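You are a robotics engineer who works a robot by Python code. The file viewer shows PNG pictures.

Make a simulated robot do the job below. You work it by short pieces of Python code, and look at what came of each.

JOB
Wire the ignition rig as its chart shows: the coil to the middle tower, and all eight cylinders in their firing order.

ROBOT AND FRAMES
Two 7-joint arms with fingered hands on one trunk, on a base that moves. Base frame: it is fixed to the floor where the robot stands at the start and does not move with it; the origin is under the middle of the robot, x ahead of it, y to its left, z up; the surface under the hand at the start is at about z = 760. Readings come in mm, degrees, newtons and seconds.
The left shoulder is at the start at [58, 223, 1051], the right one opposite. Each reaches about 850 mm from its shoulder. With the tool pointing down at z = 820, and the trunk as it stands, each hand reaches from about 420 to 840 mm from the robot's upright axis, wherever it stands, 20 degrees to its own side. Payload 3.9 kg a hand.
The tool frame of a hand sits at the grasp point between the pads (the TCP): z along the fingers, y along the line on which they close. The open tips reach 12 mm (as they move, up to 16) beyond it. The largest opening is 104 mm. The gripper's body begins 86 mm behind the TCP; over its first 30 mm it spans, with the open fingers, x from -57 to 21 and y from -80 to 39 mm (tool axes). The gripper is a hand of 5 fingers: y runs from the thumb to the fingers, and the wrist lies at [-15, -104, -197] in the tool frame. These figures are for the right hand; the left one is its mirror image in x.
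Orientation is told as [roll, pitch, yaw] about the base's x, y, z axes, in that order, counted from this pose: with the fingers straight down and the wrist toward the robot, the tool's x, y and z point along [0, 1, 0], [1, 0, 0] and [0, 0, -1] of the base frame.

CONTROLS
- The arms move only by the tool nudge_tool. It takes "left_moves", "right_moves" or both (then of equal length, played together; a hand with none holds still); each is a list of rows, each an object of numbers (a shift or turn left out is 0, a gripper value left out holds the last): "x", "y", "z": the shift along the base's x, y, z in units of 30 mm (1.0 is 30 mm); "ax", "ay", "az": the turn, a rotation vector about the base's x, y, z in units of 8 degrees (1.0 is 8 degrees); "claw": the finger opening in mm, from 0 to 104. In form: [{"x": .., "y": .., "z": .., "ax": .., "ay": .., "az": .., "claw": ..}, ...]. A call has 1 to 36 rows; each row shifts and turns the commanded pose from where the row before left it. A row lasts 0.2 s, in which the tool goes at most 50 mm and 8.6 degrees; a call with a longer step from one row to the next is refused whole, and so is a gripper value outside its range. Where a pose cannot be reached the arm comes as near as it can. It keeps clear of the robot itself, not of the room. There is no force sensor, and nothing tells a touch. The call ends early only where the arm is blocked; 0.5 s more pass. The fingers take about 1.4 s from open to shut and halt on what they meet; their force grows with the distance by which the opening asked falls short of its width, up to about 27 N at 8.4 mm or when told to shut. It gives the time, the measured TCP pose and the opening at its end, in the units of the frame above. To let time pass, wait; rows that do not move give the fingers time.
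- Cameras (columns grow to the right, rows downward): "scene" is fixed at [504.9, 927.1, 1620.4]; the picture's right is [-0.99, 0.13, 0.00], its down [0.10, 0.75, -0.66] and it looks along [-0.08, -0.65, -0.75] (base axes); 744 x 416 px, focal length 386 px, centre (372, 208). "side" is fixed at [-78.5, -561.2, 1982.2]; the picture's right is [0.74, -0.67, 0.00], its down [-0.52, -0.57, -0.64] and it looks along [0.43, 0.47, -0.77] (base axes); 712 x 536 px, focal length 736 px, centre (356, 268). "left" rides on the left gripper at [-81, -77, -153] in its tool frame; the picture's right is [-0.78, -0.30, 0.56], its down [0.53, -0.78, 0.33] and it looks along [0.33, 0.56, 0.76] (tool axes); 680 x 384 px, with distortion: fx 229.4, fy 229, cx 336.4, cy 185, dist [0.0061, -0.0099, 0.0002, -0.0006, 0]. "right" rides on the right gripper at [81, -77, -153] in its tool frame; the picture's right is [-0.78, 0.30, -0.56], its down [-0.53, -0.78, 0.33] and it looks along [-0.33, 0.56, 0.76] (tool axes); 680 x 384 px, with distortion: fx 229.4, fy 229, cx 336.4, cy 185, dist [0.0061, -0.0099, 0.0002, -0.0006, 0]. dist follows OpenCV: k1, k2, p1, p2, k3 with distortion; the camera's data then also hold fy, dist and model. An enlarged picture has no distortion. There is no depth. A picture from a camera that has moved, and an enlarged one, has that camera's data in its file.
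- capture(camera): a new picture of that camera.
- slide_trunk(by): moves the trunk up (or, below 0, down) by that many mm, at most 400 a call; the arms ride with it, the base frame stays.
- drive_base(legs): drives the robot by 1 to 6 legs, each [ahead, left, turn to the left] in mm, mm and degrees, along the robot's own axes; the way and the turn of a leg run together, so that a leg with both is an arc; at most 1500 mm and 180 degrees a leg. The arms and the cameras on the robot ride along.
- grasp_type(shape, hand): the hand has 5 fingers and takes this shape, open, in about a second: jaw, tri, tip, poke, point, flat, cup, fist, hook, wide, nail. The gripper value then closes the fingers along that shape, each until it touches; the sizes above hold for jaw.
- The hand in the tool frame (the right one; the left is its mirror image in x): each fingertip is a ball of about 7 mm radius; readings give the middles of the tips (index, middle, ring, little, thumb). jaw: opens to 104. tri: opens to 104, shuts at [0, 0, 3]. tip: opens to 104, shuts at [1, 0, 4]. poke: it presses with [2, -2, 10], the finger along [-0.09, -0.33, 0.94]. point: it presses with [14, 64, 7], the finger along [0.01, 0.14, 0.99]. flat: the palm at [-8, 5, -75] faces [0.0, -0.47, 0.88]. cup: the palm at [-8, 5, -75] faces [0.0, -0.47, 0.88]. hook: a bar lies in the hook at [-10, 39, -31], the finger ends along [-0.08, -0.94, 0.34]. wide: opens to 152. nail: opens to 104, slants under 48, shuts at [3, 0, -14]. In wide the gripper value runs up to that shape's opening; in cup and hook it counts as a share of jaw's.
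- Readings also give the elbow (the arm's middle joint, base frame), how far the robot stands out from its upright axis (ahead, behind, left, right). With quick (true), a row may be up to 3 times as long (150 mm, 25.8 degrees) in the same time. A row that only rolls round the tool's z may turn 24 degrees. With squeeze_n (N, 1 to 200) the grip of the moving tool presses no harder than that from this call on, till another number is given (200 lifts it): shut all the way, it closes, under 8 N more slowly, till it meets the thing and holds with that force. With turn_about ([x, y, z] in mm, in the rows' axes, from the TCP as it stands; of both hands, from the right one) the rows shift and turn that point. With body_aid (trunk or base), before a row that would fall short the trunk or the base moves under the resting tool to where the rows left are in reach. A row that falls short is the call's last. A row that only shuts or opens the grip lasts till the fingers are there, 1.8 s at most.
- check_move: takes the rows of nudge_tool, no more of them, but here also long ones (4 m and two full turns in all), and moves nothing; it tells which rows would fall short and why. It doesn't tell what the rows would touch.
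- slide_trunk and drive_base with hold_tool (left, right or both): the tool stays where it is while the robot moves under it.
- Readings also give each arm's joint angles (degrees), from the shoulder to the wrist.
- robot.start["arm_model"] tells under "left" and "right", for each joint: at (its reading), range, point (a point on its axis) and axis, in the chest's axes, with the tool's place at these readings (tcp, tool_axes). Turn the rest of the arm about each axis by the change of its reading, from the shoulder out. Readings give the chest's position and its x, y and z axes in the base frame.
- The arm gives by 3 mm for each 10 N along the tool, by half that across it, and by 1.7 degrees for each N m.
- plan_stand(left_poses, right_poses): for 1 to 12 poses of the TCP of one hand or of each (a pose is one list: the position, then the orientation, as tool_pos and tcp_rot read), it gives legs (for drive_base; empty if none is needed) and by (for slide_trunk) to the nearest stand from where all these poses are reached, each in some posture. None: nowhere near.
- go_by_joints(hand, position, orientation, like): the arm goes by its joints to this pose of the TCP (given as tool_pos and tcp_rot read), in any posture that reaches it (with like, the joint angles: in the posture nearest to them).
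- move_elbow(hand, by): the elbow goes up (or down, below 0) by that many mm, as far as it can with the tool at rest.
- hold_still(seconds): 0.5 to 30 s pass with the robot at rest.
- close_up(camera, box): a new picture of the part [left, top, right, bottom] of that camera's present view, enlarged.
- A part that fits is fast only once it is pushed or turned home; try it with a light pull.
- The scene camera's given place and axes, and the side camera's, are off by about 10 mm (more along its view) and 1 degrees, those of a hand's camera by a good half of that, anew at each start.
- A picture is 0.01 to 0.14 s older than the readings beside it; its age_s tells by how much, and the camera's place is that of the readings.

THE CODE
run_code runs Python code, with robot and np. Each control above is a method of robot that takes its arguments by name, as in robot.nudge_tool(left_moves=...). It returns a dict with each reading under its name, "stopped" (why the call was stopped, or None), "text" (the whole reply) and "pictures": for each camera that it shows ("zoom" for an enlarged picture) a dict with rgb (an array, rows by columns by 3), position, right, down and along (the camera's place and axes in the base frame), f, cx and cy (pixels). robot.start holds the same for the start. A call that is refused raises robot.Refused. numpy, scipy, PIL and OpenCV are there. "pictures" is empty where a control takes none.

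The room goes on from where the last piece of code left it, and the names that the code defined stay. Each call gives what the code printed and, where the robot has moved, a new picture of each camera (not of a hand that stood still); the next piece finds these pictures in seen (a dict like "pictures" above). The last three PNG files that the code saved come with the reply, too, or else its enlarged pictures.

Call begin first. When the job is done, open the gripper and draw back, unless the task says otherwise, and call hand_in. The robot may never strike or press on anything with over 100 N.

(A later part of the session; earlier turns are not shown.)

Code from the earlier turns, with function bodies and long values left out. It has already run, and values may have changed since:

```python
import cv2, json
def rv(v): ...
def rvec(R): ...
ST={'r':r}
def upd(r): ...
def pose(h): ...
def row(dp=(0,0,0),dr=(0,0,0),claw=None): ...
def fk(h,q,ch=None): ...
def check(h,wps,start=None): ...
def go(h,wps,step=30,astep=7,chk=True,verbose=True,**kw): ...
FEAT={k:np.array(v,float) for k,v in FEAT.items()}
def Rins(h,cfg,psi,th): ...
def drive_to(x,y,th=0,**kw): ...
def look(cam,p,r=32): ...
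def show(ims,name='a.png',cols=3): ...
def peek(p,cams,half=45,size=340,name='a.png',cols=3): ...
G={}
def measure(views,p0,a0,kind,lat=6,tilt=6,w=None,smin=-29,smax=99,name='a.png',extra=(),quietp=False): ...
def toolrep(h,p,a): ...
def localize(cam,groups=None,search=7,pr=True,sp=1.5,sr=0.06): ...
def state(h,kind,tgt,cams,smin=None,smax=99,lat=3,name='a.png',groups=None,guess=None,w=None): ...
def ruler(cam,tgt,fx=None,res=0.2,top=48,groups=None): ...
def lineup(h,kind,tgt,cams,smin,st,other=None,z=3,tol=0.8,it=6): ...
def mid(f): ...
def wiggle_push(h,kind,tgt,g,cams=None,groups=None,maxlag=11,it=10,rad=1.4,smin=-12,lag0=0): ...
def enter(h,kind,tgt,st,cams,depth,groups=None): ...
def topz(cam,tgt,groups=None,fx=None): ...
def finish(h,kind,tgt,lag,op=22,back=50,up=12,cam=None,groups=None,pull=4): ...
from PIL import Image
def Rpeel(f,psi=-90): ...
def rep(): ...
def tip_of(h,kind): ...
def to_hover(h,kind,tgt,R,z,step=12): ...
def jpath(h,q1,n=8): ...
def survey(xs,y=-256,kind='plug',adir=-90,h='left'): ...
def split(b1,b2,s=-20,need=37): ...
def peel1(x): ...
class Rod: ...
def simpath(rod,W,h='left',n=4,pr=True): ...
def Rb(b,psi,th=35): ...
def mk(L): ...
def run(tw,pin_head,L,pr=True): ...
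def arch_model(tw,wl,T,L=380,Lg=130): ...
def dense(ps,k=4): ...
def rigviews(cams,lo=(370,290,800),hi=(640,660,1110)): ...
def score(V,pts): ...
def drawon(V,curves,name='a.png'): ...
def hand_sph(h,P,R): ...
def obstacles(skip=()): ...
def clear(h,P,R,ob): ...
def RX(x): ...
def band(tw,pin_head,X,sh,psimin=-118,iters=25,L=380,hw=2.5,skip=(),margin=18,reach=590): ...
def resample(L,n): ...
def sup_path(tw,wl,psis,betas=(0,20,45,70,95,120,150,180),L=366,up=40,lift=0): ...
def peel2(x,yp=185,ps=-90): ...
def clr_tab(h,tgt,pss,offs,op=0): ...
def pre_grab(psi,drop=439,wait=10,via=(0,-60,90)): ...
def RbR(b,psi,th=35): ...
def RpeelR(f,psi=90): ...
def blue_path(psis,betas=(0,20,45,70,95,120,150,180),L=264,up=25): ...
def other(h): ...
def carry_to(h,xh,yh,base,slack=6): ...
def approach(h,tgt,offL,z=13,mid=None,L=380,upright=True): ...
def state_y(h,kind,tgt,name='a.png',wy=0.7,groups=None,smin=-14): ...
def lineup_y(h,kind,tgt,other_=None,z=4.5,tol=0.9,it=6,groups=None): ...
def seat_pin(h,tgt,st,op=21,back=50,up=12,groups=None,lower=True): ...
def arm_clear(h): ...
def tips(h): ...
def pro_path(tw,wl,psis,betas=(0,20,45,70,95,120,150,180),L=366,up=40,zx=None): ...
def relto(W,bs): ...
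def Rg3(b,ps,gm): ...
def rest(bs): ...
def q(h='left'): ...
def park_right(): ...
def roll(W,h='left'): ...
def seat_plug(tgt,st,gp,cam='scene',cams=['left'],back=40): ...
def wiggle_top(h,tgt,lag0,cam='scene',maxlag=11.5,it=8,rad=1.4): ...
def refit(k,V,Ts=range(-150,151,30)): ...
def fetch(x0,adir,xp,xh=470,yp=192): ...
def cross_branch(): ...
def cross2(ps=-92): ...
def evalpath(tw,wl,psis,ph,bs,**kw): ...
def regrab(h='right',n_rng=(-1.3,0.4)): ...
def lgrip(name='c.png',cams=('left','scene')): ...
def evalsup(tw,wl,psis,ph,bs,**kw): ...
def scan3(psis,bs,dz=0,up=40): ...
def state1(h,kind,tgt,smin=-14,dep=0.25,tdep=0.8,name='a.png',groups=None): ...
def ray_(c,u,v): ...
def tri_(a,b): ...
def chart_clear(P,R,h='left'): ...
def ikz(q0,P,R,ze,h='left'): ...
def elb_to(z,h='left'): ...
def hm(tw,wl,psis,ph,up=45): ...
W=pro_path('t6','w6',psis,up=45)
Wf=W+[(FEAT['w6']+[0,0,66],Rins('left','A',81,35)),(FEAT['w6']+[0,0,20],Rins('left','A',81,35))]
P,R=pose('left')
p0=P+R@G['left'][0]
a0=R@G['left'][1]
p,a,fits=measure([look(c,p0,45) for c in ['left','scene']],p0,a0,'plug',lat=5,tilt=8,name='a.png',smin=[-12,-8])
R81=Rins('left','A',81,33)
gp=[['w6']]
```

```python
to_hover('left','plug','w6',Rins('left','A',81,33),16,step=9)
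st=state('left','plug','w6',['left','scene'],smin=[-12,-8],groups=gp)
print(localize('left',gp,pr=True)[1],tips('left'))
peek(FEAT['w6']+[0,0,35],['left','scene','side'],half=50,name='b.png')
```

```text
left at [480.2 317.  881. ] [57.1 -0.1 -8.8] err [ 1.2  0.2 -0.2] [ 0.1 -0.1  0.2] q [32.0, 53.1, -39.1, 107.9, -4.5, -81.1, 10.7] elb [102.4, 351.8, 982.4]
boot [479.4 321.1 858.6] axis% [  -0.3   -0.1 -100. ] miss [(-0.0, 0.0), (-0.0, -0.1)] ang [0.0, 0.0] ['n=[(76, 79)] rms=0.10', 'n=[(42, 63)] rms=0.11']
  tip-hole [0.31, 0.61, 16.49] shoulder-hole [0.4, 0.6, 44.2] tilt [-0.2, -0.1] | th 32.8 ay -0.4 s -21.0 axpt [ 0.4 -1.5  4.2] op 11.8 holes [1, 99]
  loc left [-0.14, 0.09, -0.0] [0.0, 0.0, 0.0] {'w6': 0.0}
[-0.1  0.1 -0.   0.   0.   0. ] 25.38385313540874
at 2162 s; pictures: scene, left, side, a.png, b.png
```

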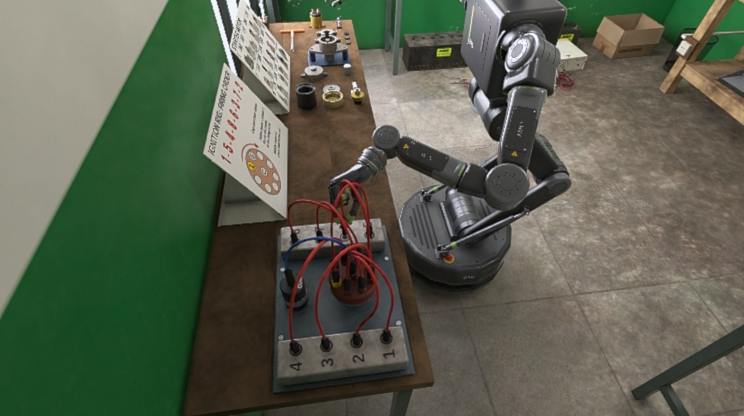

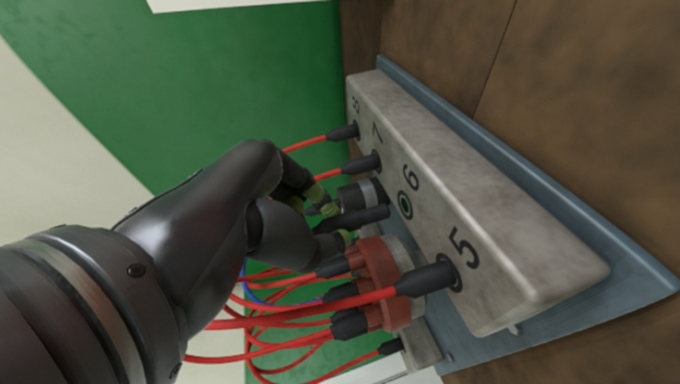

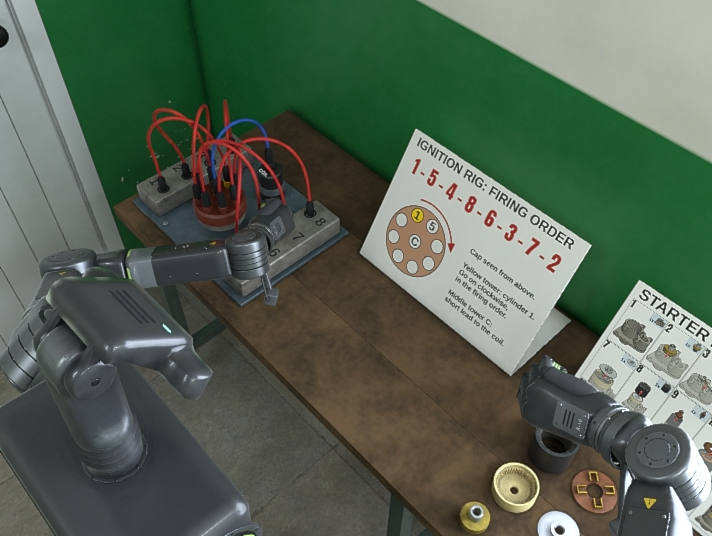

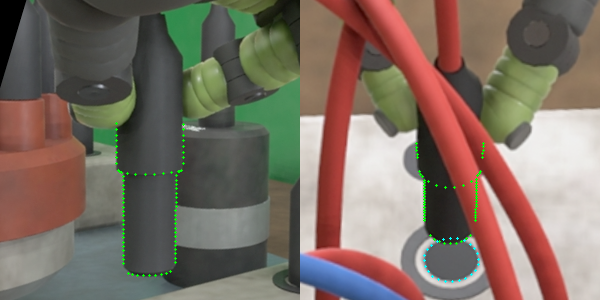

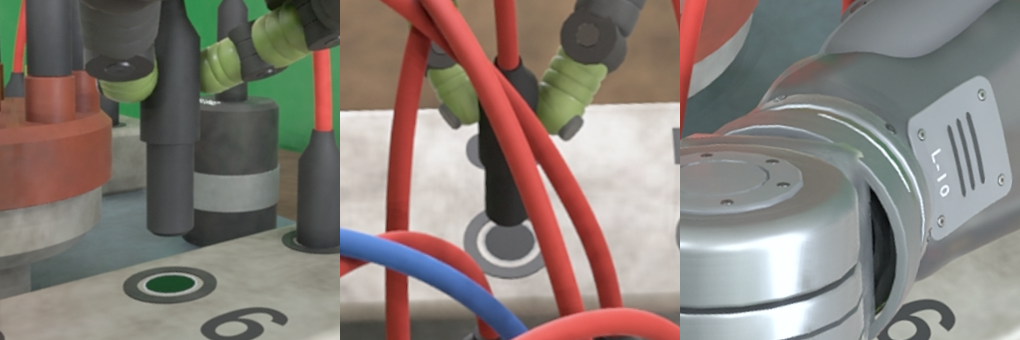

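```python
st=lineup('left','plug','w6',['left','scene'],[-12,-8],st,z=4,tol=1.0)
Image.open('a.png').save('b.png')
g=enter('left','plug','w6',st,['left'],7,groups=gp)
peek(FEAT['w6']+[0,0,22],['left','scene'],half=40)
```

```text
boot [479.8 321.3 846.1] axis% [   0.2    0.8 -100. ] miss [(0.1, -0.1), (0.1, 2.1)] ang [0.0, 0.0] ['n=[(71, 79)] rms=0.10', 'n=[(43, 63)] rms=0.28']
  tip-hole [0.77, 1.12, 4.0] shoulder-hole [0.7, 0.9, 31.7] tilt [0.1, 0.5] | th 33.4 ay -0.2 s -19.9 axpt [ 0.5 -1.2  4.3] op 11.8 holes [1, 99]
boot [478.2 320.3 846.6] axis% [  2.1   4.  -99.9] miss [(0.1, -0.1), (0.2, 2.5)] ang [0.0, 0.0] ['n=[(75, 79)] rms=0.11', 'n=[(42, 65)] rms=0.30']
  tip-hole [-0.28, 1.0, 4.52] shoulder-hole [-0.9, -0.1, 32.2] tilt [1.2, 2.3] | th 35.4 ay 0.7 s -20.1 axpt [ 0.3 -1.   4. ] op 11.8 holes [1, 99]
boot [479.1 319.3 845.6] axis% [   0.3    0.4 -100. ] miss [(0.1, -0.1), (0.2, 3.6)] ang [0.0, 0.0] ['n=[(78, 79)] rms=0.09', 'n=[(42, 63)] rms=0.27']
  tip-hole [0.11, -0.99, 3.47] shoulder-hole [0.0, -1.1, 31.2] tilt [0.2, 0.2] | th 35.7 ay 0.7 s -19.1 axpt [ 0.6 -1.7  4.3] op 11.8 holes [1, 99]
  entered: gap 21.0 lat [ 0.3 -0.2] tilt [-0.4  0.3] n=[(52, 54)] rms=0.12 holes 1 gaps [21.0]
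at 2169 s; pictures: scene, left, side, b.png, a.png
```

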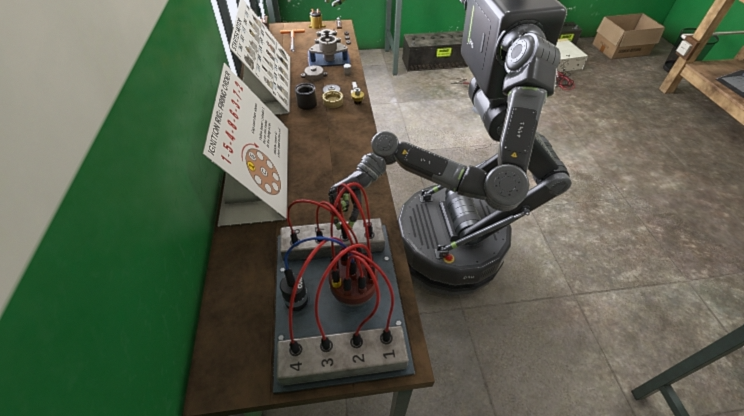

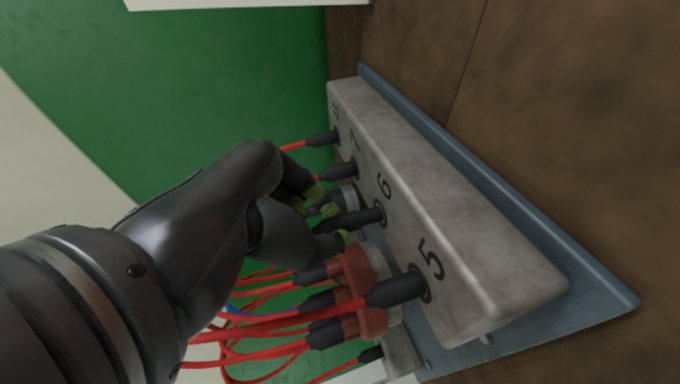

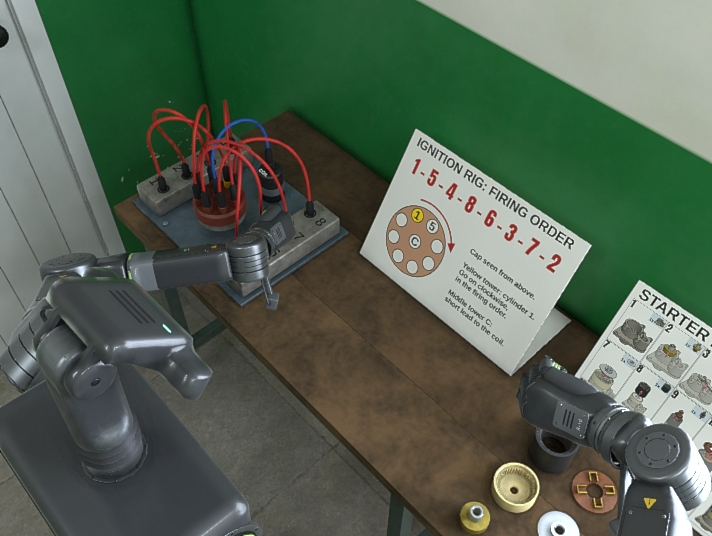

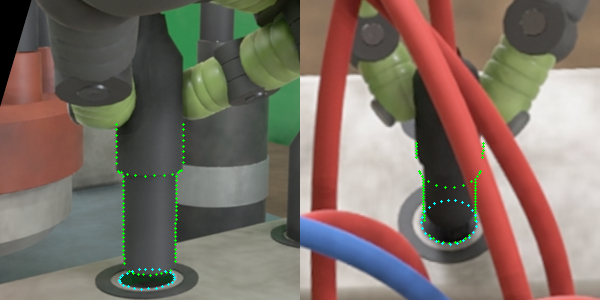

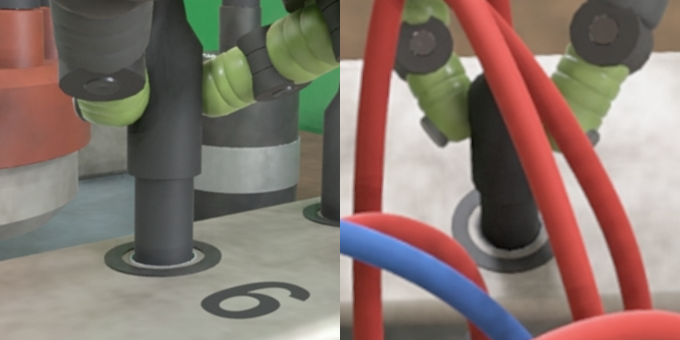

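```python
g,lag=wiggle_push('left','plug','w6',g,['left'],groups=gp,it=14)
Image.open('a.png').save('b.png')
print(pose('left')[0],q('left'),topz('left','w6',gp),topz('scene','w6'))
show([ruler('left',k,groups=gp,res=0.2,top=55) for k in('w5','w6','w7','w8')]+[ruler('scene','w6',res=0.2,top=55)],cols=5)
```

```text
gap 18.62 tilt [-0.2, 0.1] lag 0.6 slip 2.1 wig 0 n=[(44, 46)] rms=0.09 holes 1 gaps [18.6]
  gap 17.88 tilt [-1.4, 0.9] lag 5.0 slip 1.9 wig 0 n=[(47, 48)] rms=0.12 holes 1 gaps [17.9]
  gap 11.70 tilt [-1.0, 0.6] lag 3.2 slip 2.5 wig 1 n=[(37, 38)] rms=0.14 holes 1 gaps [11.7]
  gap 10.72 tilt [-0.9, 0.6] lag 7.2 slip 2.6 wig 0 n=[(35, 36)] rms=0.12 holes 1 gaps [10.7]
  gap 9.12 tilt [-0.3, 0.2] lag 9.6 slip 2.4 wig 1 n=[(32, 34)] rms=0.12 holes 1 gaps [9.1]
  gap 5.21 tilt [0.3, -0.2] lag 7.3 slip 2.1 wig 1 n=[(26, 28)] rms=0.08 holes 1 gaps [5.2]
  gap -1.60 tilt [0.4, -0.3] lag 7.2 slip -0.9 wig 0 n=[(28, 28)] rms=0.19 holes 1 gaps [-1.6]
[477.9 317.  837.1] [ 29.5  51.7 -40.7 103.2  -6.  -76.3  14.6] None 36.9
at 2178 s; pictures: scene, left, side, b.png, a.png
```

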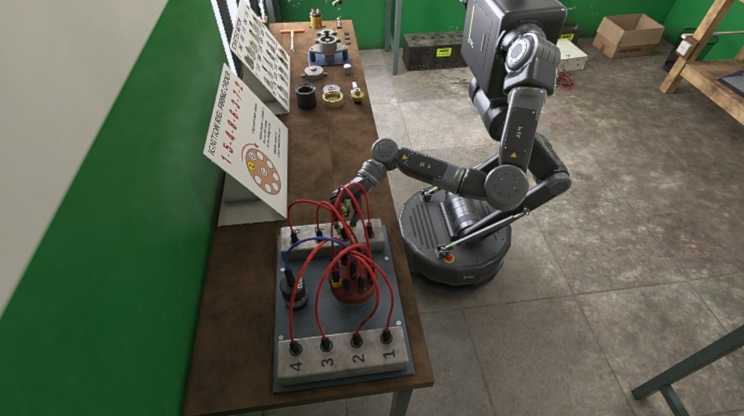

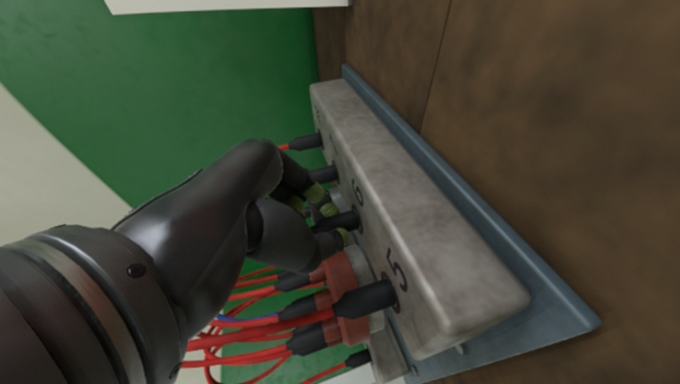

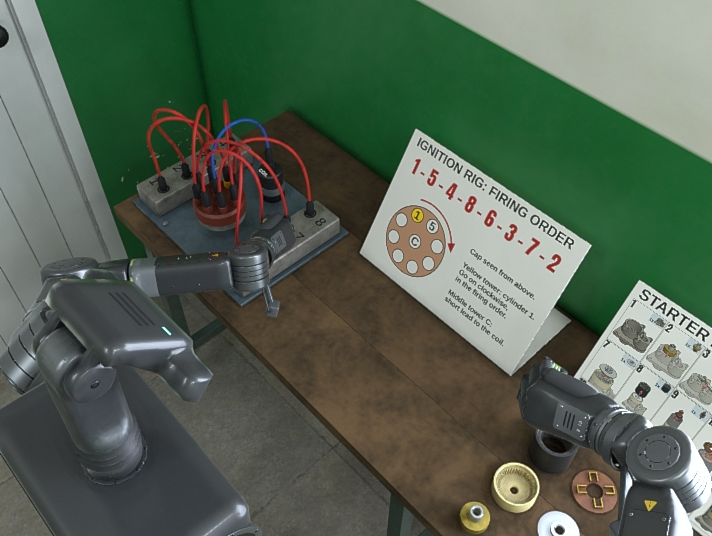

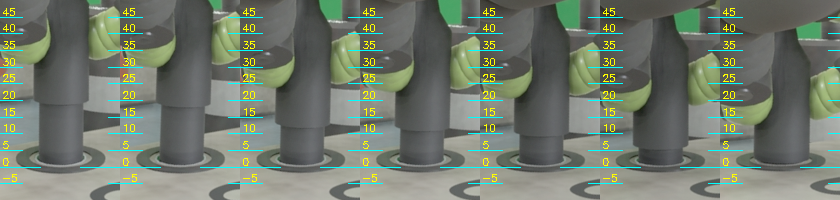

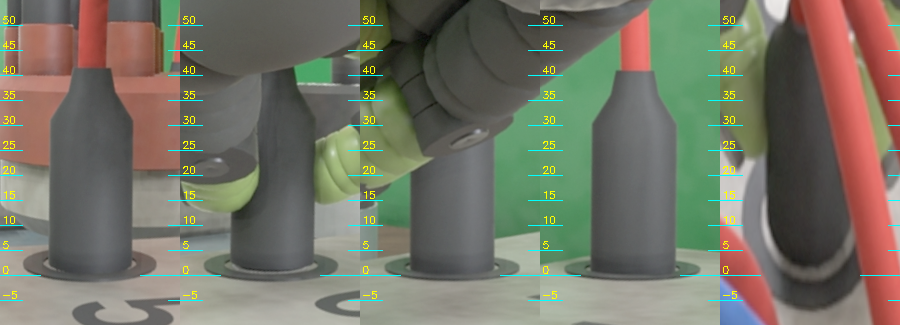

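```python
ims=finish('left','plug','w6',lag,op=24,cam='left',back=40,groups=gp)
Image.open('a.png').save('b.png')
show([ruler('left',k,groups=gp,res=0.2,top=55) for k in('w5','w6','w7','w8')],cols=5)
print([topz('left',k,gp) for k in('w5','w6','w7','w8')]);rep()
```

```text
pressed top None [478.3 317.1 836.3]
  pulled top None [478.5 318.2 837.9]
  free top 40.5
[41.5, None, 46.8, 41.3]
t 2183.8 base [-42.9, -128.0, -0.5] chest [-54.8, -125.6, 1155.6] [-272.0, 120.0]
  left [471.6, 279.1, 852.2] [54.8, 1.0, -8.8] op 25.6 q [31.1, 48.3, -41.5, 108.0, -6.8, -84.1, 12.5] elb [110.8, 332.5, 960.5]
  right [446.0, -368.6, 1133.1] [-55.1, -0.5, 124.5] op 22.7 q [131.7, 67.8, -121.3, 95.6, -20.0, 59.9, 45.3] elb [96.2, -645.6, 1235.4]
at 2184 s; pictures: scene, left, side, b.png, a.png
```

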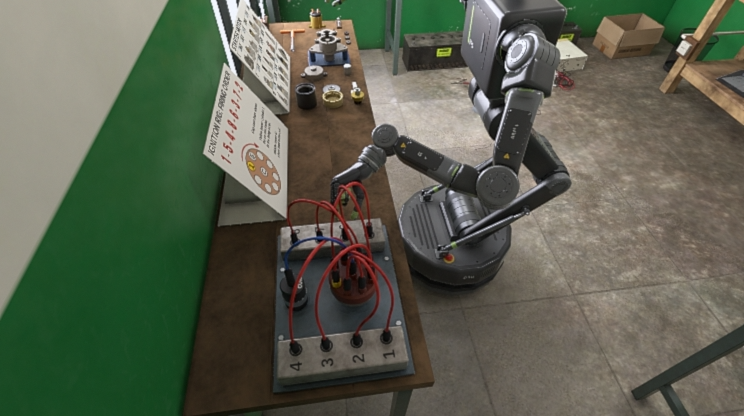

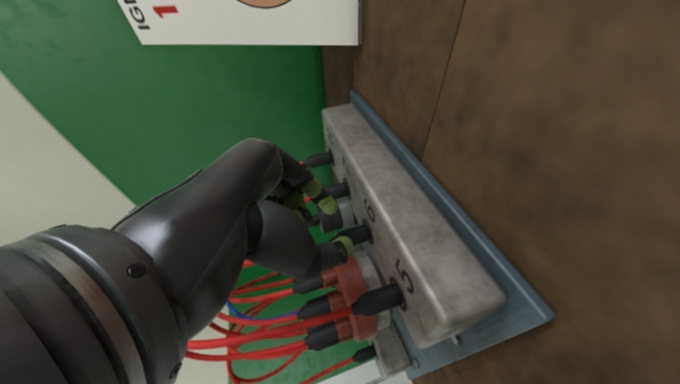

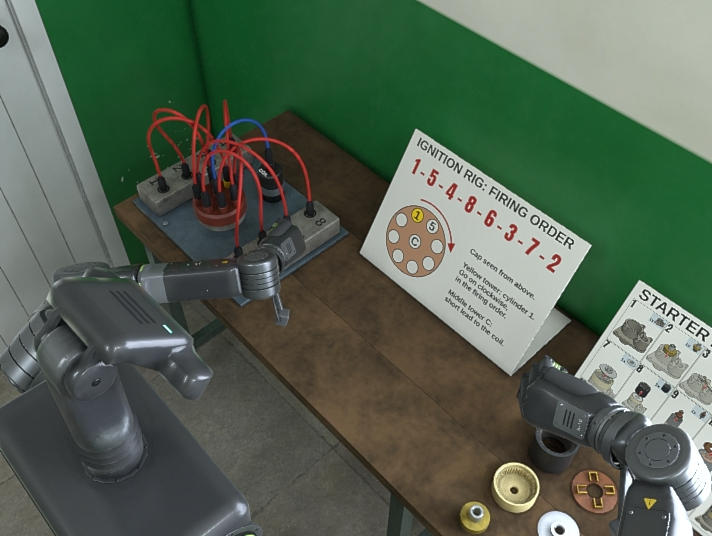

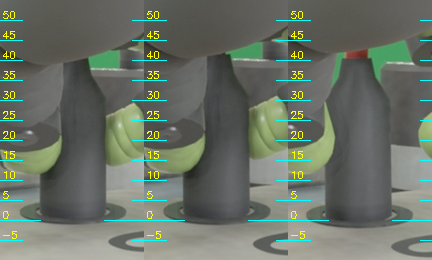

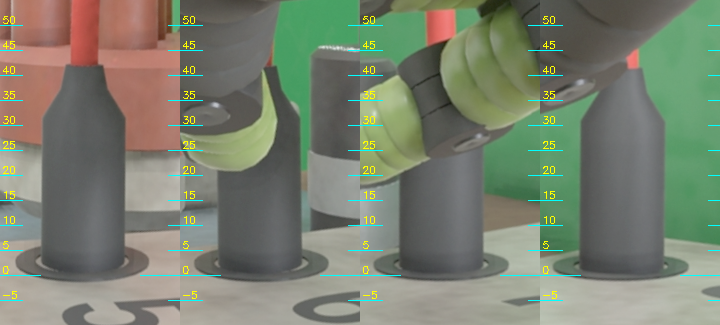

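```python
R=pose('left')[1]
go('left',[([460,225,880],R),([455,190,900],Rins('left','A',75,35))],step=15)
C=FEAT['tC']
for k in '15486372':
    d=FEAT['t'+k]-C;print(k,FEAT['t'+k].round(),round(np.degrees(np.arctan2(d[1],d[0]))),FEAT['w'+k].round())
ks=['w5','w6','w7','w8','coil','t5','t4','t8','t6','tC','t1']
show([cv2.putText(ruler('left',k,res=0.25,top=55).copy(),k,(55,15),0,0.5,(255,255,255),1) for k in ks],'b.png',cols=6)
z=robot.close_up(camera='side',box=[350,120,600,380])['pictures']['zoom']['rgb']
z2=robot.close_up(camera='side',box=[125,85,355,310])['pictures']['zoom']['rgb']
show([cv2.resize(z,(int(z.shape[1]*620/z.shape[0]),620)),cv2.resize(z2,(int(z2.shape[1]*620/z2.shape[0]),620))])
```

```text
left at [454.8 189.5 900.3] [ 54.9  -0.2 -15.2] err [-0.2 -0.5  0.3] [-0.1 -0.2 -0.2] q [35.8, 42.1, -45.7, 119.7, -8.8, -96.3, 7.6] elb [136.0, 302.8, 948.0]
1 [510. 477. 870.] 22 [415. 601. 815.]
5 [510. 445. 870.] -23 [415. 320. 814.]
4 [487. 422. 870.] -68 [608. 601. 815.]
8 [455. 422. 870.] -113 [607. 320. 814.]
6 [432. 445. 870.] -158 [479. 320. 814.]
3 [432. 477. 870.] 157 [543. 601. 815.]
7 [455. 500. 870.] 112 [543. 320. 814.]
2 [487. 500. 870.] 67 [479. 601. 815.]
at 2186 s; pictures: scene, left, side, b.png, a.png
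```

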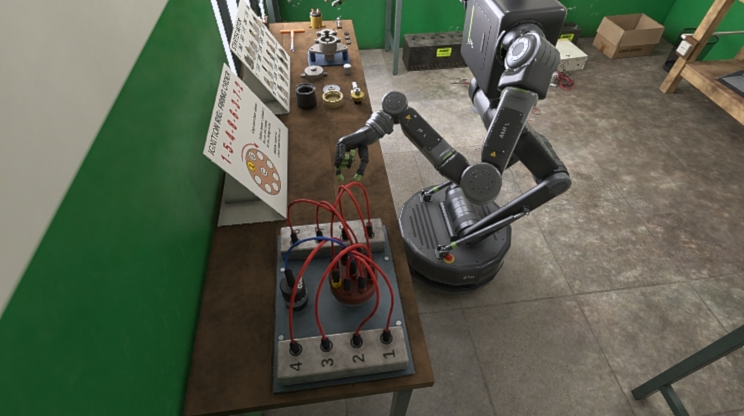

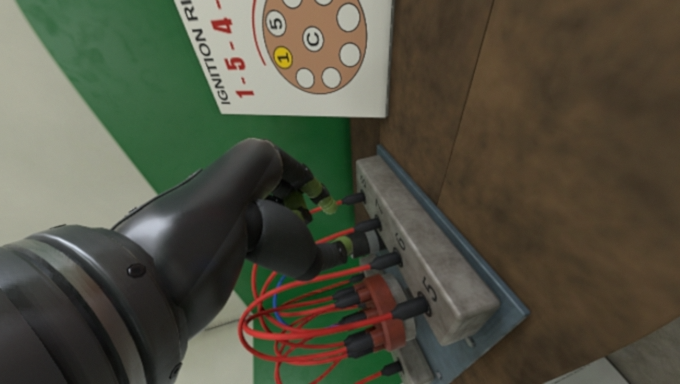

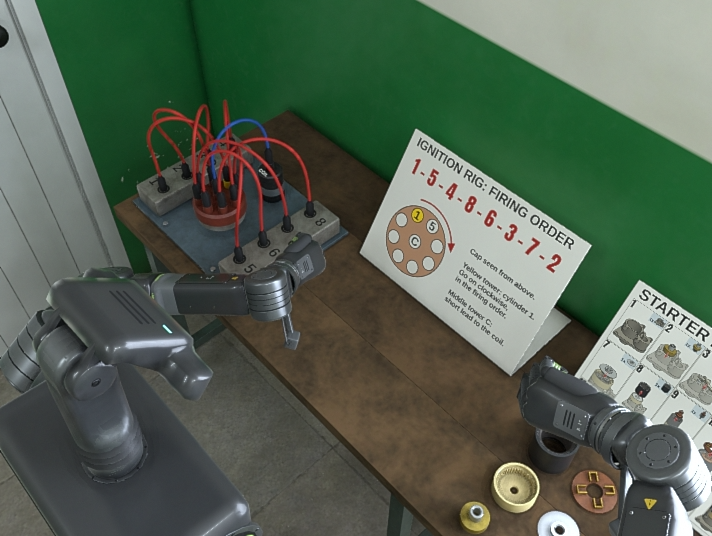

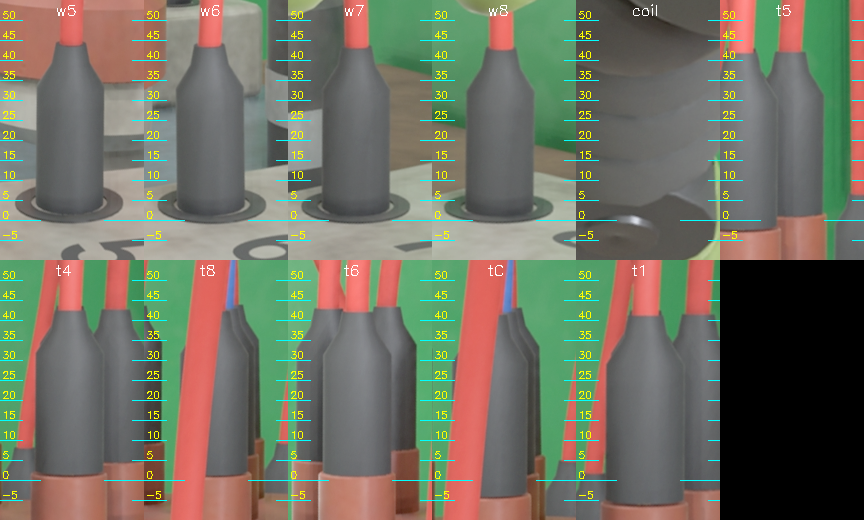

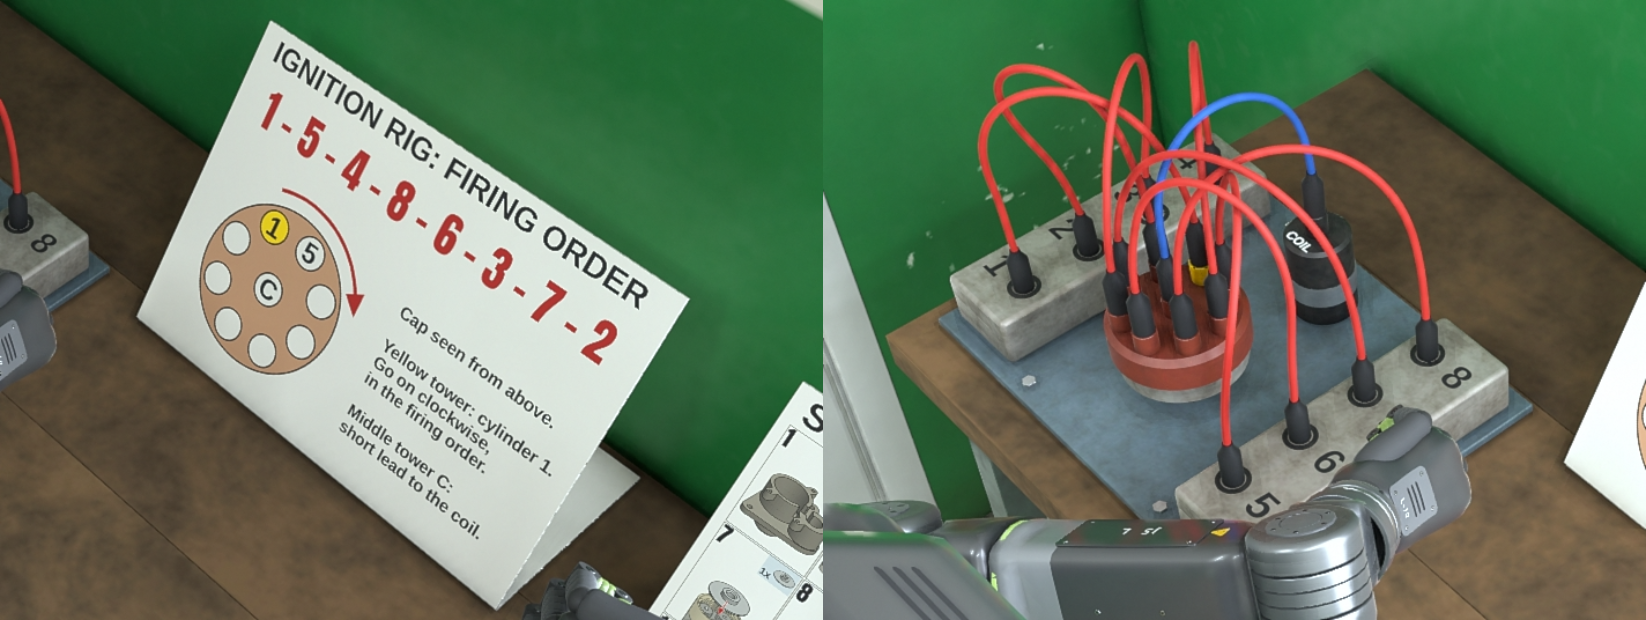

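```python
go('left',[([520,230,905],Rins('left','A',100,35))],step=15)
upd(robot.hold_still(seconds=8))
def lab(im,t): return cv2.putText(im.copy(),t,(45,15),0,0.45,(255,255,255),1)
ims=[]
for k in ['coil','t1','t5','t4','t8','tC','t2','t7']:
    try: ims.append(lab(ruler('left',k,res=0.25,top=55),'L '+k))
    except Exception as e: print(k,e)
show(ims,'b.png',cols=8)
allk=['t1','t5','t4','t8','t6','t3','t7','t2','tC','coil']+['w%d'%i for i in range(1,9)]
print({k:(topz('scene',k),topz('side',k)) for k in allk})
show([lab(ruler('scene',k,res=0.3,top=55),k) for k in allk],'a.png',cols=9)
show([lab(ruler('side',k,res=0.3,top=55),k) for k in allk],'c.png',cols=9)
```

```text
left at [522.  230.3 903.6] [55.   0.4 10. ] err [ 2.   0.3 -1.4] [-0.1  0.4 -0. ] q [48.5, 28.3, -43.6, 89.3, -15.1, -103.3, 11.1] elb [206.7, 237.1, 961.3]
{'t1': (41.4, 41.8), 't5': (25.0, 41.5), 't4': (25.0, 41.4), 't8': (41.3, 41.5), 't6': (25.0, 41.1), 't3': (25.0, 40.2), 't7': (40.7, 41.5), 't2': (40.5, 41.4), 'tC': (41.8, 41.1), 'coil': (42.9, 41.2), 'w1': (41.5, 41.2), 'w2': (41.5, 41.2), 'w3': (40.0, 25.0), 'w4': (42.2, 25.0), 'w5': (40.6, 42.0), 'w6': (34.1, 41.9), 'w7': (40.8, 41.9), 'w8': (41.8, 45.8)}
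at 2196 s; pictures: scene, left, side, b.png, a.png, c.png
```

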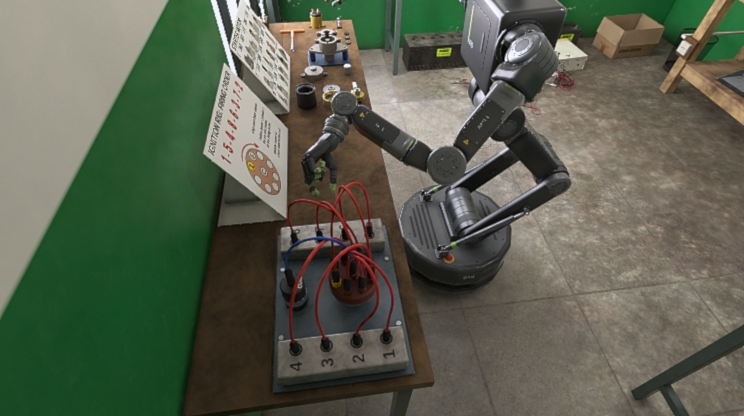

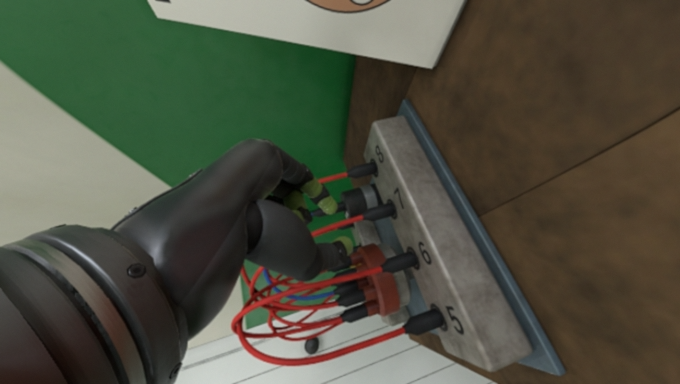

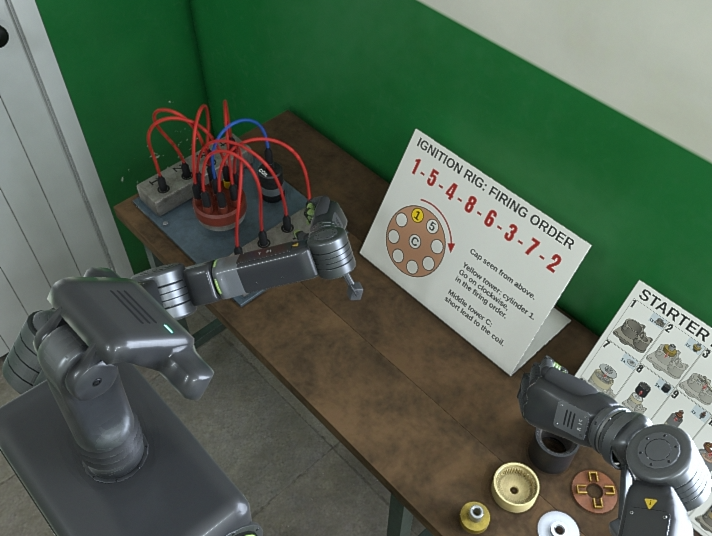

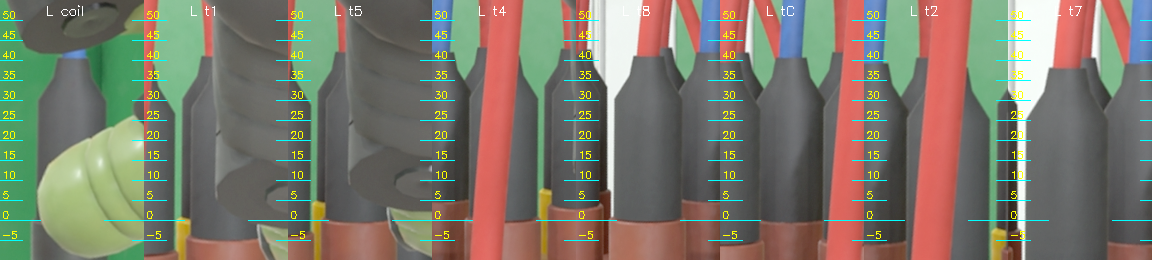

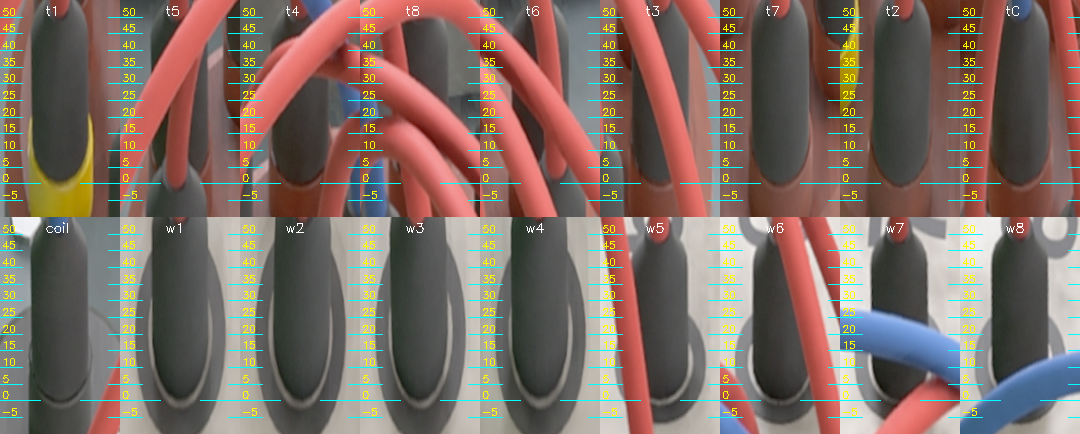

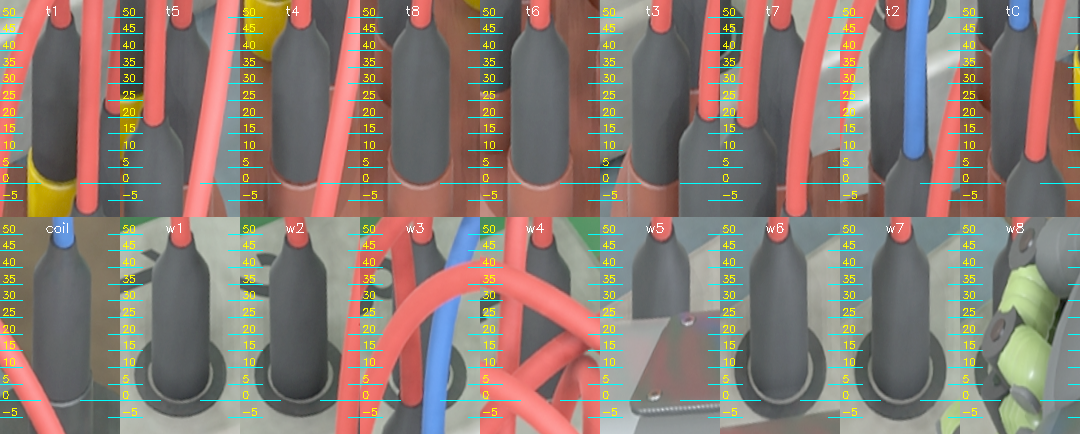

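```python
go('left',[([490,170,940],Rins('left','A',80,35)),([450,130,1080],Rins('left','A',40,35))],step=22)
drive_to(-220,-128)
r=upd(robot.nudge_tool(left_moves=[row(claw=90)],right_moves=[row(claw=90)]))
upd(robot.hold_still(seconds=4));rep()
print({k:(topz('scene',k),topz('side',k)) for k in allk})
o=[]
for cam in('side','scene'):
    a=robot.start['pictures'][cam]['rgb'];b=robot.capture(camera=cam)['pictures'][cam]['rgb'];o+=[np.array(a),np.array(b)]
show(o,'a.png',cols=2)
d=[]
for i in(0,2):
    a,b=[cv2.GaussianBlur(x,(3,3),0).astype(int) for x in o[i:i+2]];d.append(np.clip(np.abs(a-b)*3,0,255).astype(np.uint8))
show(d,'b.png',cols=2)
```

```text
left at [ 448.7  131.1 1079.1] [ 55.1  -0.2 -49.9] err [-1.3  1.1 -0.9] [-0.1 -0.2  0.1] q [52.0, 48.8, -28.7, 134.5, 32.9, -91.3, -19.1] elb [168.8, 339.1, 1021.5]
base [-218.7, -124.6, -0.5] L [269.9, 131.1, 1081.0] R [267.6, -368.7, 1134.4] out [513.0, 383.0, 539.0, 591.0] t 2200.8
t 2206.0 base [-218.7, -124.6, -0.5] chest [-233.0, -125.8, 1157.5] [-272.0, 119.0]
  left [270.5, 130.5, 1081.2] [55.1, -0.2, -49.8] op 90.3 q [52.1, 48.7, -28.8, 134.5, 32.8, -91.5, -19.0] elb [-9.5, 335.3, 1020.3]
  right [266.9, -369.1, 1134.0] [-55.2, -0.5, 124.4] op 91.9 q [131.7, 67.8, -121.4, 95.6, -20.0, 59.8, 45.3] elb [-82.5, -642.9, 1233.9]
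{'t1': (41.4, 41.8), 't5': (25.0, 41.5), 't4': (25.0, 41.4), 't8': (41.3, 41.5), 't6': (25.0, 41.1), 't3': (25.0, 40.2), 't7': (40.7, 41.5), 't2': (40.5, 41.5), 'tC': (41.9, 41.1), 'coil': (43.0, 41.2), 'w1': (41.4, 41.2), 'w2': (41.4, 41.2), 'w3': (39.9, 25.0), 'w4': (42.2, 25.0), 'w5': (40.7, 42.0), 'w6': (34.2, 41.9), 'w7': (40.9, 41.9), 'w8': (41.8, 40.9)}
at 2206 s; pictures: scene, right, left, side, a.png, b.png
```

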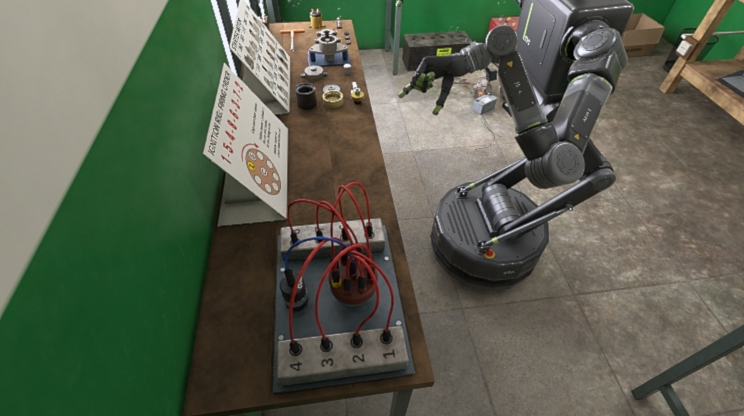

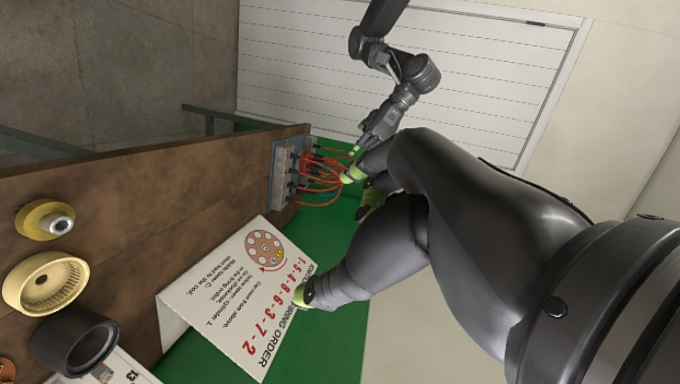

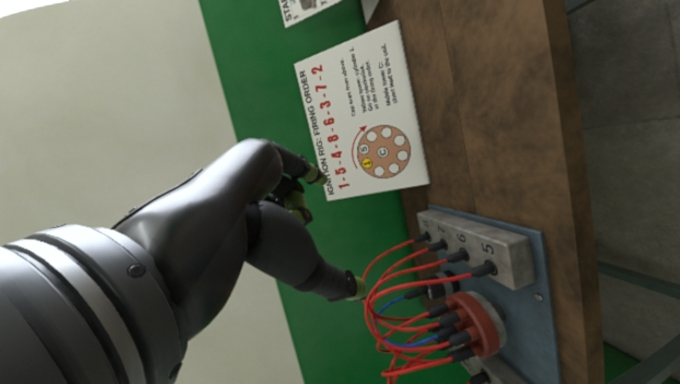

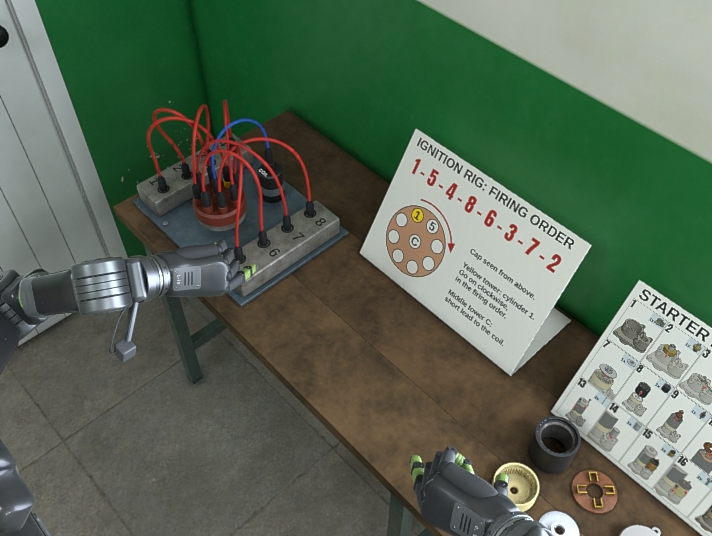

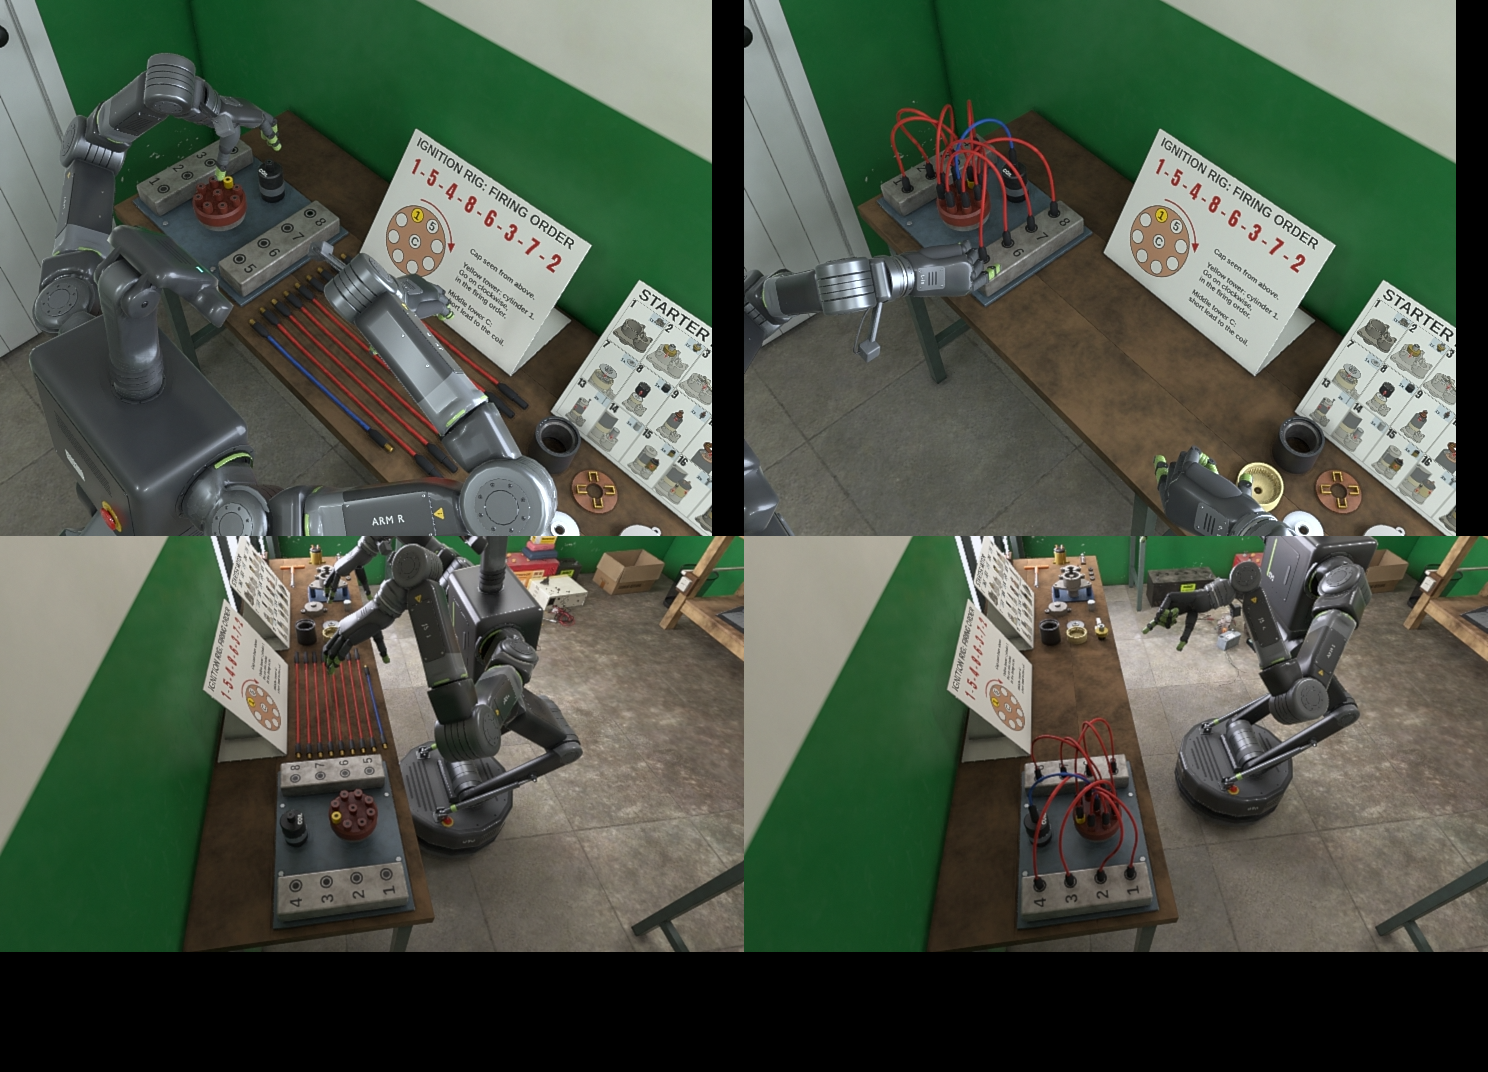

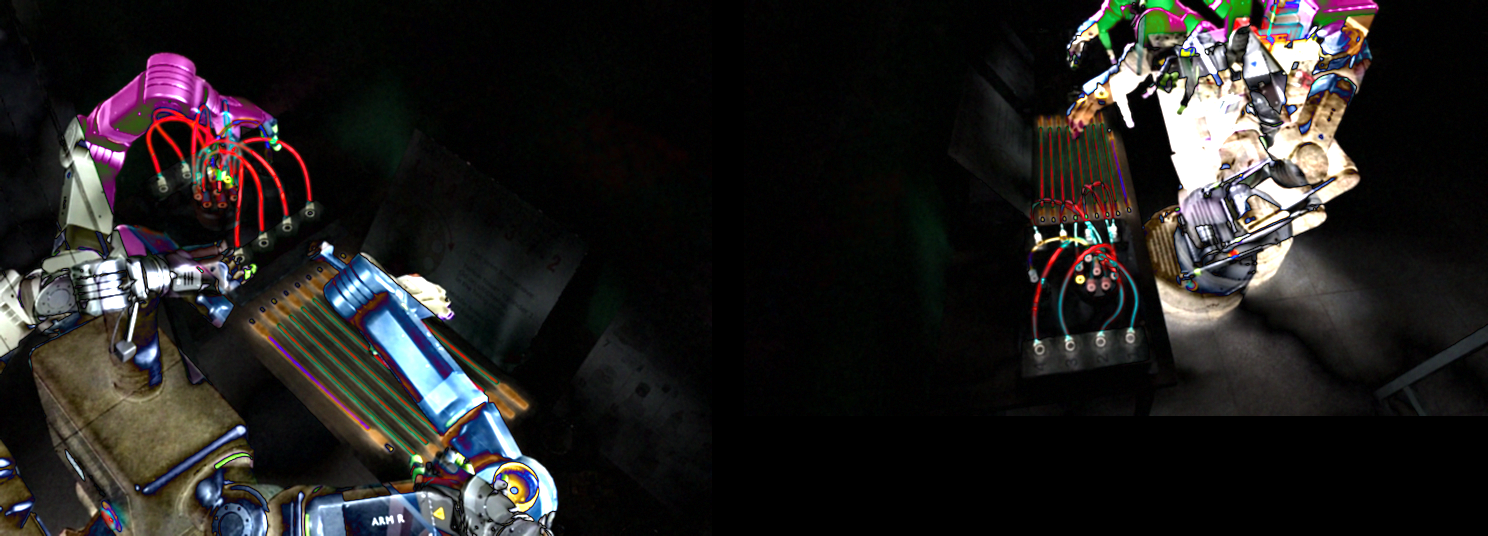

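Request:
hand_in()

```text
Handed in.
```

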